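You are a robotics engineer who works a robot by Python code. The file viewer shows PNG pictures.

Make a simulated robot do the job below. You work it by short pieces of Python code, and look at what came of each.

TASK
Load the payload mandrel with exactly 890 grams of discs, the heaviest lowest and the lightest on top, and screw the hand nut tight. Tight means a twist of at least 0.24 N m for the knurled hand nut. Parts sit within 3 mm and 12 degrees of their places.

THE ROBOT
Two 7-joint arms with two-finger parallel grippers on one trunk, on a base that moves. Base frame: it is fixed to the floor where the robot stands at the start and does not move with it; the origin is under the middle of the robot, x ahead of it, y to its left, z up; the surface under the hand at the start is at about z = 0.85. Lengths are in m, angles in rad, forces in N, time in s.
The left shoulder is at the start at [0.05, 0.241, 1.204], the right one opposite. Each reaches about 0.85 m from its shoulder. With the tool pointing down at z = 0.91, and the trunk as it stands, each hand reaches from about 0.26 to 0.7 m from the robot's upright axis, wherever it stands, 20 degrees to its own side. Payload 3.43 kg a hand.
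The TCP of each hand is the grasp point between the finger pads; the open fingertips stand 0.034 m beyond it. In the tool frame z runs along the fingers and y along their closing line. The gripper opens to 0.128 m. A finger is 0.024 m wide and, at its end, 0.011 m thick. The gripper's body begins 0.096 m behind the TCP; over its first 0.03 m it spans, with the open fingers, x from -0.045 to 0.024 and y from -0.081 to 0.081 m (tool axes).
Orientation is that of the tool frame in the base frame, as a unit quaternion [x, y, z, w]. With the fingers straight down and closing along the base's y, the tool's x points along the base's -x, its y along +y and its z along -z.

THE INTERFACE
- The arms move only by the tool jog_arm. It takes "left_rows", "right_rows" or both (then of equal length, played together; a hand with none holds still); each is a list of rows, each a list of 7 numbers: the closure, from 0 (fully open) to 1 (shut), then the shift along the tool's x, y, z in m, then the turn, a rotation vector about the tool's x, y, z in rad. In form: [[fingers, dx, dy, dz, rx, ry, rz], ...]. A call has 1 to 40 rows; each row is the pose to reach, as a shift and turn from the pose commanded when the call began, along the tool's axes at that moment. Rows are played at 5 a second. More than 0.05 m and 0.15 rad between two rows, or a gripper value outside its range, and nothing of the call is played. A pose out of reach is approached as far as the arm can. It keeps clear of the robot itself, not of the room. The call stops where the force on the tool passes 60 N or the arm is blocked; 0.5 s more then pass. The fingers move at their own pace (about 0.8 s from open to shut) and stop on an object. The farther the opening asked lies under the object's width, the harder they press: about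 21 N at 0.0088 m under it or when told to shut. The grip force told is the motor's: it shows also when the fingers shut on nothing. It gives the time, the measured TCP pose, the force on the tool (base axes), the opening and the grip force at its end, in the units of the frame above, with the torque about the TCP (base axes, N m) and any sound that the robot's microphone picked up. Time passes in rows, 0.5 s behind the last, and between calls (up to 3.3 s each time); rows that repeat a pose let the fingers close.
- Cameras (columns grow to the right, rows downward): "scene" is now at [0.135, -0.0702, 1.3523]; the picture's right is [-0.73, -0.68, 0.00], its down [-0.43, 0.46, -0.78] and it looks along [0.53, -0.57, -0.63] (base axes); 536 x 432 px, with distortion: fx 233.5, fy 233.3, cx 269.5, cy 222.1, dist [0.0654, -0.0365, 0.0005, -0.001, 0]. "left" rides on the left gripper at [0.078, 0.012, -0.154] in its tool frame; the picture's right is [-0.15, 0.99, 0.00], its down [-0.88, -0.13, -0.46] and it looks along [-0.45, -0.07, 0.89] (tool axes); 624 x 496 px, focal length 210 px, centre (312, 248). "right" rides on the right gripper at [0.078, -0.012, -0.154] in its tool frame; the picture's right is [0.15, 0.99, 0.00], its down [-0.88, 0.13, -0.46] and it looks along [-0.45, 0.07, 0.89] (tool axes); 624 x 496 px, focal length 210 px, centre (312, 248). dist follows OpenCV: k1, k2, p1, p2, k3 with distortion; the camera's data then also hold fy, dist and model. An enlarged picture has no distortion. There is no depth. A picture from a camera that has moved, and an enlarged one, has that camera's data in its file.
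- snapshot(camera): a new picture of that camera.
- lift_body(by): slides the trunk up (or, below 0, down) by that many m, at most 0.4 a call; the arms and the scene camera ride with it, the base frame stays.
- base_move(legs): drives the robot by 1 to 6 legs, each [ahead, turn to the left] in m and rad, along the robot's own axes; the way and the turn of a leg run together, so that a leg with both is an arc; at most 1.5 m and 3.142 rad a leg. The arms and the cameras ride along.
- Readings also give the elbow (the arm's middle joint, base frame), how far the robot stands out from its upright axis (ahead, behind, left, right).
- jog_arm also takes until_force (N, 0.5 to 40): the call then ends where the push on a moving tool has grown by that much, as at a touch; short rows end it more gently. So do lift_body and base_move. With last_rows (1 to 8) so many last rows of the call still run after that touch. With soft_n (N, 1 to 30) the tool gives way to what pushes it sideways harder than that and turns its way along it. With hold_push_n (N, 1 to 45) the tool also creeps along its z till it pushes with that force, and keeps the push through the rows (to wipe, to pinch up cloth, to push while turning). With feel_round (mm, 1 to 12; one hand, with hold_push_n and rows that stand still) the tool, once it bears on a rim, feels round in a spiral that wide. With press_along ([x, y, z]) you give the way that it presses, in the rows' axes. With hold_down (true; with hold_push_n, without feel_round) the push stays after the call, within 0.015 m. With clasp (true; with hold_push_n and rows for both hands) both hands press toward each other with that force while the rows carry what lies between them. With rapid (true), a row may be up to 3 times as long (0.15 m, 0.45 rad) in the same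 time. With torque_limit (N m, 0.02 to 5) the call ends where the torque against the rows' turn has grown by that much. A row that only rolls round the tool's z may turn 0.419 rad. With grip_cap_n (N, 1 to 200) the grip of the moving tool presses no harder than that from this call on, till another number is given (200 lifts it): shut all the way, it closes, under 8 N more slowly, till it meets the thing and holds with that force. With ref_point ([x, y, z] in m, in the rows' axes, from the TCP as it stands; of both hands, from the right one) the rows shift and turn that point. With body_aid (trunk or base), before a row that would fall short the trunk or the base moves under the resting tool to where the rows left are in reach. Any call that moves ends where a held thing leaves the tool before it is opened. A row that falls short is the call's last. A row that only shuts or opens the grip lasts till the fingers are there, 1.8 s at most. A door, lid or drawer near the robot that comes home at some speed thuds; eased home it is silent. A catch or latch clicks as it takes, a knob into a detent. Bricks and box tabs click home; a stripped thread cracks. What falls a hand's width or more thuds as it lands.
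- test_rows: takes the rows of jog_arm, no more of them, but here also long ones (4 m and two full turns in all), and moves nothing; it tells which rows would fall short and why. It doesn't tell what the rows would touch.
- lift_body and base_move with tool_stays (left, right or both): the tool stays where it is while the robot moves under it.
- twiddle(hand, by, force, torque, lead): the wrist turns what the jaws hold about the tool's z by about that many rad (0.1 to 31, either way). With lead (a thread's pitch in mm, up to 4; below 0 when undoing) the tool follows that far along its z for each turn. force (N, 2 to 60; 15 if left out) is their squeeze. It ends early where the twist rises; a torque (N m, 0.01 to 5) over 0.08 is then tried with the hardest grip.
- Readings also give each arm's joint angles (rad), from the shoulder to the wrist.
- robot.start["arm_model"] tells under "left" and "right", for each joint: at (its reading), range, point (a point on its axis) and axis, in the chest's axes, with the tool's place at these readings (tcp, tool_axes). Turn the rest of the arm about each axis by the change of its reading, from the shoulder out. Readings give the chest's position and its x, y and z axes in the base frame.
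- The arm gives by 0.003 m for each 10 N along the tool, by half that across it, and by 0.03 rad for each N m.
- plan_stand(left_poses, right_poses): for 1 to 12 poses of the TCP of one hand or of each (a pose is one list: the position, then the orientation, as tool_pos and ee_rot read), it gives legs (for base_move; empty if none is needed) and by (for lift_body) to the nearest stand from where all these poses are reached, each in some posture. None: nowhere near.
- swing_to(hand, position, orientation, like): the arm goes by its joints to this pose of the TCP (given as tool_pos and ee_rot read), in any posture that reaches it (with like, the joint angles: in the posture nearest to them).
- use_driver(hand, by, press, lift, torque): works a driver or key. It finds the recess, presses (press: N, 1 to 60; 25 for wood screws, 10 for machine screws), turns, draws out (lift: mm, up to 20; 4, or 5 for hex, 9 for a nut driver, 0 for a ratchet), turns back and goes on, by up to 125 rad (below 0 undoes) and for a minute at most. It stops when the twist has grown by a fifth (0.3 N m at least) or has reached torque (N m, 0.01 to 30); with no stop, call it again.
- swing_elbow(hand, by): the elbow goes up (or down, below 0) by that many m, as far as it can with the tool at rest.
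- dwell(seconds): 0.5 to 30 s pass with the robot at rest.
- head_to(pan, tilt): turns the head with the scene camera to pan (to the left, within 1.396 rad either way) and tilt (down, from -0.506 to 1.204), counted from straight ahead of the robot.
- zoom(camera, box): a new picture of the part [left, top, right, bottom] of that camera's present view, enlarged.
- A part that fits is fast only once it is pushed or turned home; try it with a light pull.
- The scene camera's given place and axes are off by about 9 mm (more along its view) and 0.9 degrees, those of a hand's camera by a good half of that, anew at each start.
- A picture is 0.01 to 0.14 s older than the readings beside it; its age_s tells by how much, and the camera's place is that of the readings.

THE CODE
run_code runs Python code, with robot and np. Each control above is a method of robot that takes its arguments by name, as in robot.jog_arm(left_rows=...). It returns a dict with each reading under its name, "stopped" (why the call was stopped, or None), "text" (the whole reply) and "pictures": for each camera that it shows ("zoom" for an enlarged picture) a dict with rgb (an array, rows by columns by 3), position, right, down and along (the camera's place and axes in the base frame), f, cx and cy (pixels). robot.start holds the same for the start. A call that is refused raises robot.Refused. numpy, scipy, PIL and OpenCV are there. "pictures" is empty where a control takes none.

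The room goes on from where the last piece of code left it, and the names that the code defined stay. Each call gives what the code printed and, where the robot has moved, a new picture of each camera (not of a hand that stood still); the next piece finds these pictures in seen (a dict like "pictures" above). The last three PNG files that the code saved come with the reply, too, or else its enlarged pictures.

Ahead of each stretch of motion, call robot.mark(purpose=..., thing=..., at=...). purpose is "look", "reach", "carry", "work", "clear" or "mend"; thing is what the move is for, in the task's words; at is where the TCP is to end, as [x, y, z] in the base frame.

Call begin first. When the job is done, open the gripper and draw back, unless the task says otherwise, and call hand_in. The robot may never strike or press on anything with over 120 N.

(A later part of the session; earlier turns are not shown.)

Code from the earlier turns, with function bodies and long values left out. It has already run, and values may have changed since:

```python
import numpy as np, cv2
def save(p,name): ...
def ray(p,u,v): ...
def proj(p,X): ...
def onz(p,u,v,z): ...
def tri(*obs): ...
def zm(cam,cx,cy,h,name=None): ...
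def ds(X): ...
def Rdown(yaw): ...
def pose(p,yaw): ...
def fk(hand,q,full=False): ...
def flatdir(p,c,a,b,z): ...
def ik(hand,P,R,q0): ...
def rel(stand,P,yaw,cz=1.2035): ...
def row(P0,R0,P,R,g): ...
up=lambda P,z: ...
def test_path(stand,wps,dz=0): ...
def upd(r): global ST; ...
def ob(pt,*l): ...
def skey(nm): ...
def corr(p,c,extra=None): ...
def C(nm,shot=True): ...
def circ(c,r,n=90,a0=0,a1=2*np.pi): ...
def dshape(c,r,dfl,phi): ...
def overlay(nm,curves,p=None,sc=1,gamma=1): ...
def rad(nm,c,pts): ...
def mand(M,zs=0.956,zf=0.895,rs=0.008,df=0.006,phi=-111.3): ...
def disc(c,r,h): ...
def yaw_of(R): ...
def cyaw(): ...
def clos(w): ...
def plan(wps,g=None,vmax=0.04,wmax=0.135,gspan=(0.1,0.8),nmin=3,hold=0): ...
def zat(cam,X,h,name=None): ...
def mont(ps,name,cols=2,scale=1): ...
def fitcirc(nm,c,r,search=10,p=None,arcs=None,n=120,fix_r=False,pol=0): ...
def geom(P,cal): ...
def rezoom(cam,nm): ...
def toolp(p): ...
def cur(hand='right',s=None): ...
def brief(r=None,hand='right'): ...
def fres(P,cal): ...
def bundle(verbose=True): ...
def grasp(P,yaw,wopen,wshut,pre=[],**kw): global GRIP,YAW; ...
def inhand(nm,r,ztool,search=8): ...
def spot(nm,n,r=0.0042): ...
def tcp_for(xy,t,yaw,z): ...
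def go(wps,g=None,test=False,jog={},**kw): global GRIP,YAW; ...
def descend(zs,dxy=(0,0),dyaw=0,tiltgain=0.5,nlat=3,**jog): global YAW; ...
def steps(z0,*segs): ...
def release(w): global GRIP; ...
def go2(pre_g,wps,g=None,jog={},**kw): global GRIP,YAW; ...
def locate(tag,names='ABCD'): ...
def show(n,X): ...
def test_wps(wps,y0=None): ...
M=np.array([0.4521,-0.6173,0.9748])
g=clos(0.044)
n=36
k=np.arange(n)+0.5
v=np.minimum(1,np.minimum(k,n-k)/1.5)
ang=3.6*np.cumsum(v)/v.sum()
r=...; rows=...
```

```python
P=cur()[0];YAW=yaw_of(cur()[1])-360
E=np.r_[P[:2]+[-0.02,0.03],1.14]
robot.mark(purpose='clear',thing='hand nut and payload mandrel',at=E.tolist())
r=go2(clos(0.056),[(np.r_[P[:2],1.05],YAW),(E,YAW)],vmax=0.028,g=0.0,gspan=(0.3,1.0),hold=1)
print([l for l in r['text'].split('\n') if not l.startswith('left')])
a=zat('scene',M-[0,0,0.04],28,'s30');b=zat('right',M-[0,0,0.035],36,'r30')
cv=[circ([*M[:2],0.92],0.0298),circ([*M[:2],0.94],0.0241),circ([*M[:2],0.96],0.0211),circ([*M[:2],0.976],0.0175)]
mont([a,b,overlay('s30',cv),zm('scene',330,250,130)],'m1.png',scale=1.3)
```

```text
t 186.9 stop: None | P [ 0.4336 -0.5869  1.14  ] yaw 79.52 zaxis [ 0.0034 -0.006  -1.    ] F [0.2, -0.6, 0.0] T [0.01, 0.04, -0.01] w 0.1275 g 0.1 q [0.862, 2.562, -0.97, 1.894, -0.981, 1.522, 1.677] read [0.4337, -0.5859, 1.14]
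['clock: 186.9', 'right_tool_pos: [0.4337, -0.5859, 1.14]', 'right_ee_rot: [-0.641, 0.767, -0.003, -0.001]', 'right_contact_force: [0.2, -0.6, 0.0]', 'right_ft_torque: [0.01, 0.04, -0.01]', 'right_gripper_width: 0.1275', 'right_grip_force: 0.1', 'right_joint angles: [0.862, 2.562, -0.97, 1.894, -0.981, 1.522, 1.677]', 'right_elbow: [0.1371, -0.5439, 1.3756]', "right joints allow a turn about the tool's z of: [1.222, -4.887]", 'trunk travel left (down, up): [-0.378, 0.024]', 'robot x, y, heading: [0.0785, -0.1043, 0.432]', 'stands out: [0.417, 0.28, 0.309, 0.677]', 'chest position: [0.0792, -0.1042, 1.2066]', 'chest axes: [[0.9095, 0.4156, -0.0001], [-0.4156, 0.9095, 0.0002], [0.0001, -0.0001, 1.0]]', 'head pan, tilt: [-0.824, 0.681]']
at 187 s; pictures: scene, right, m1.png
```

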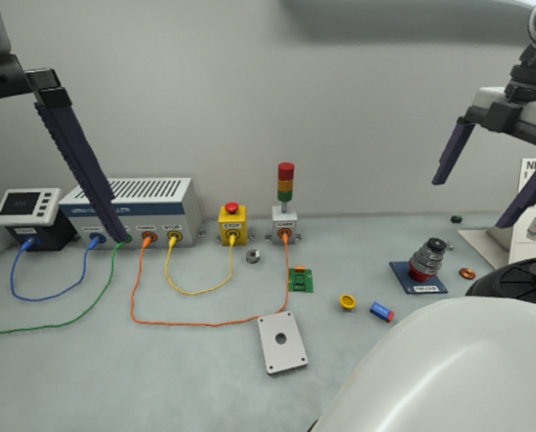

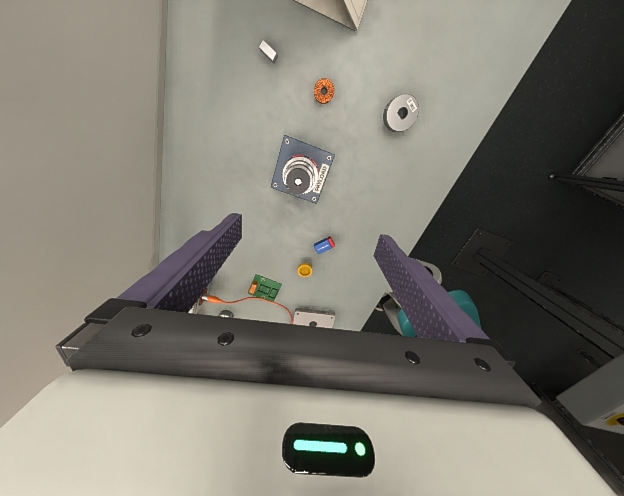

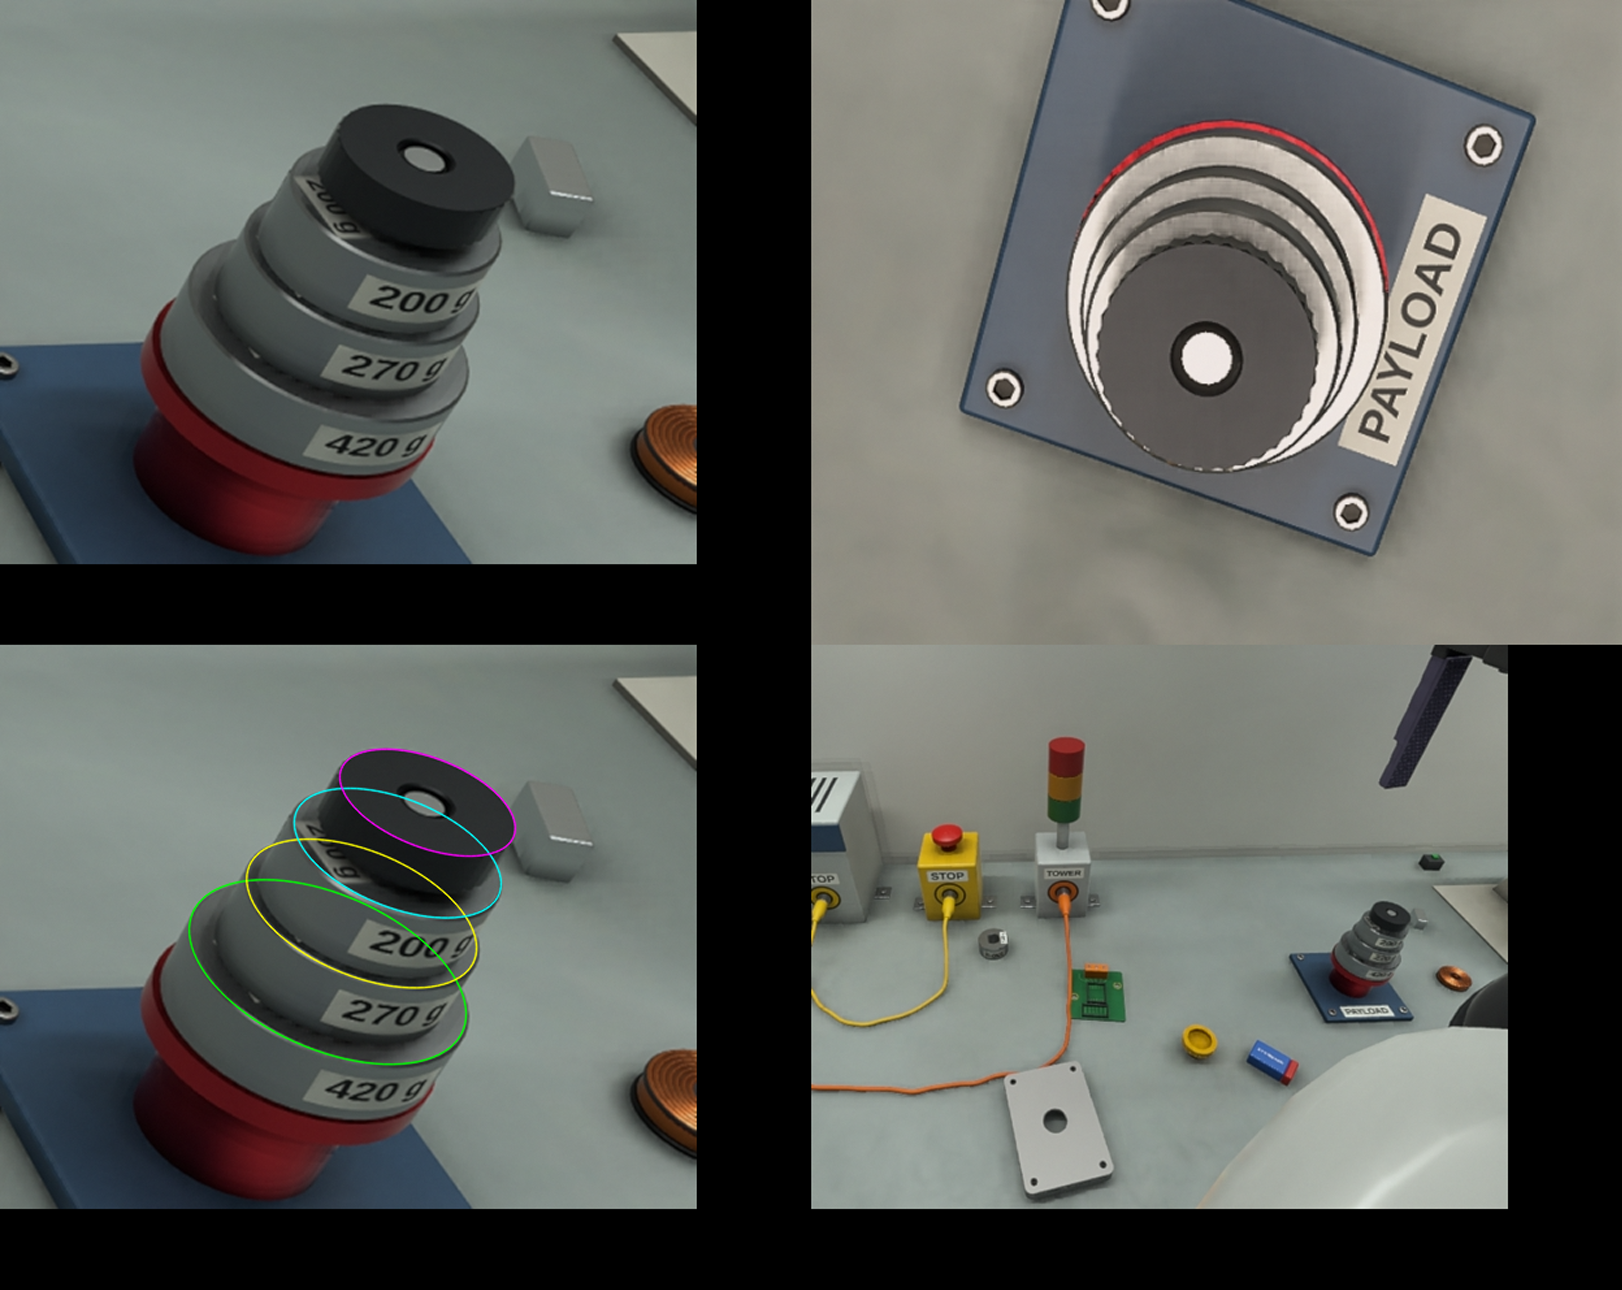

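Request:
hand_in()

```text
Handed in.
```

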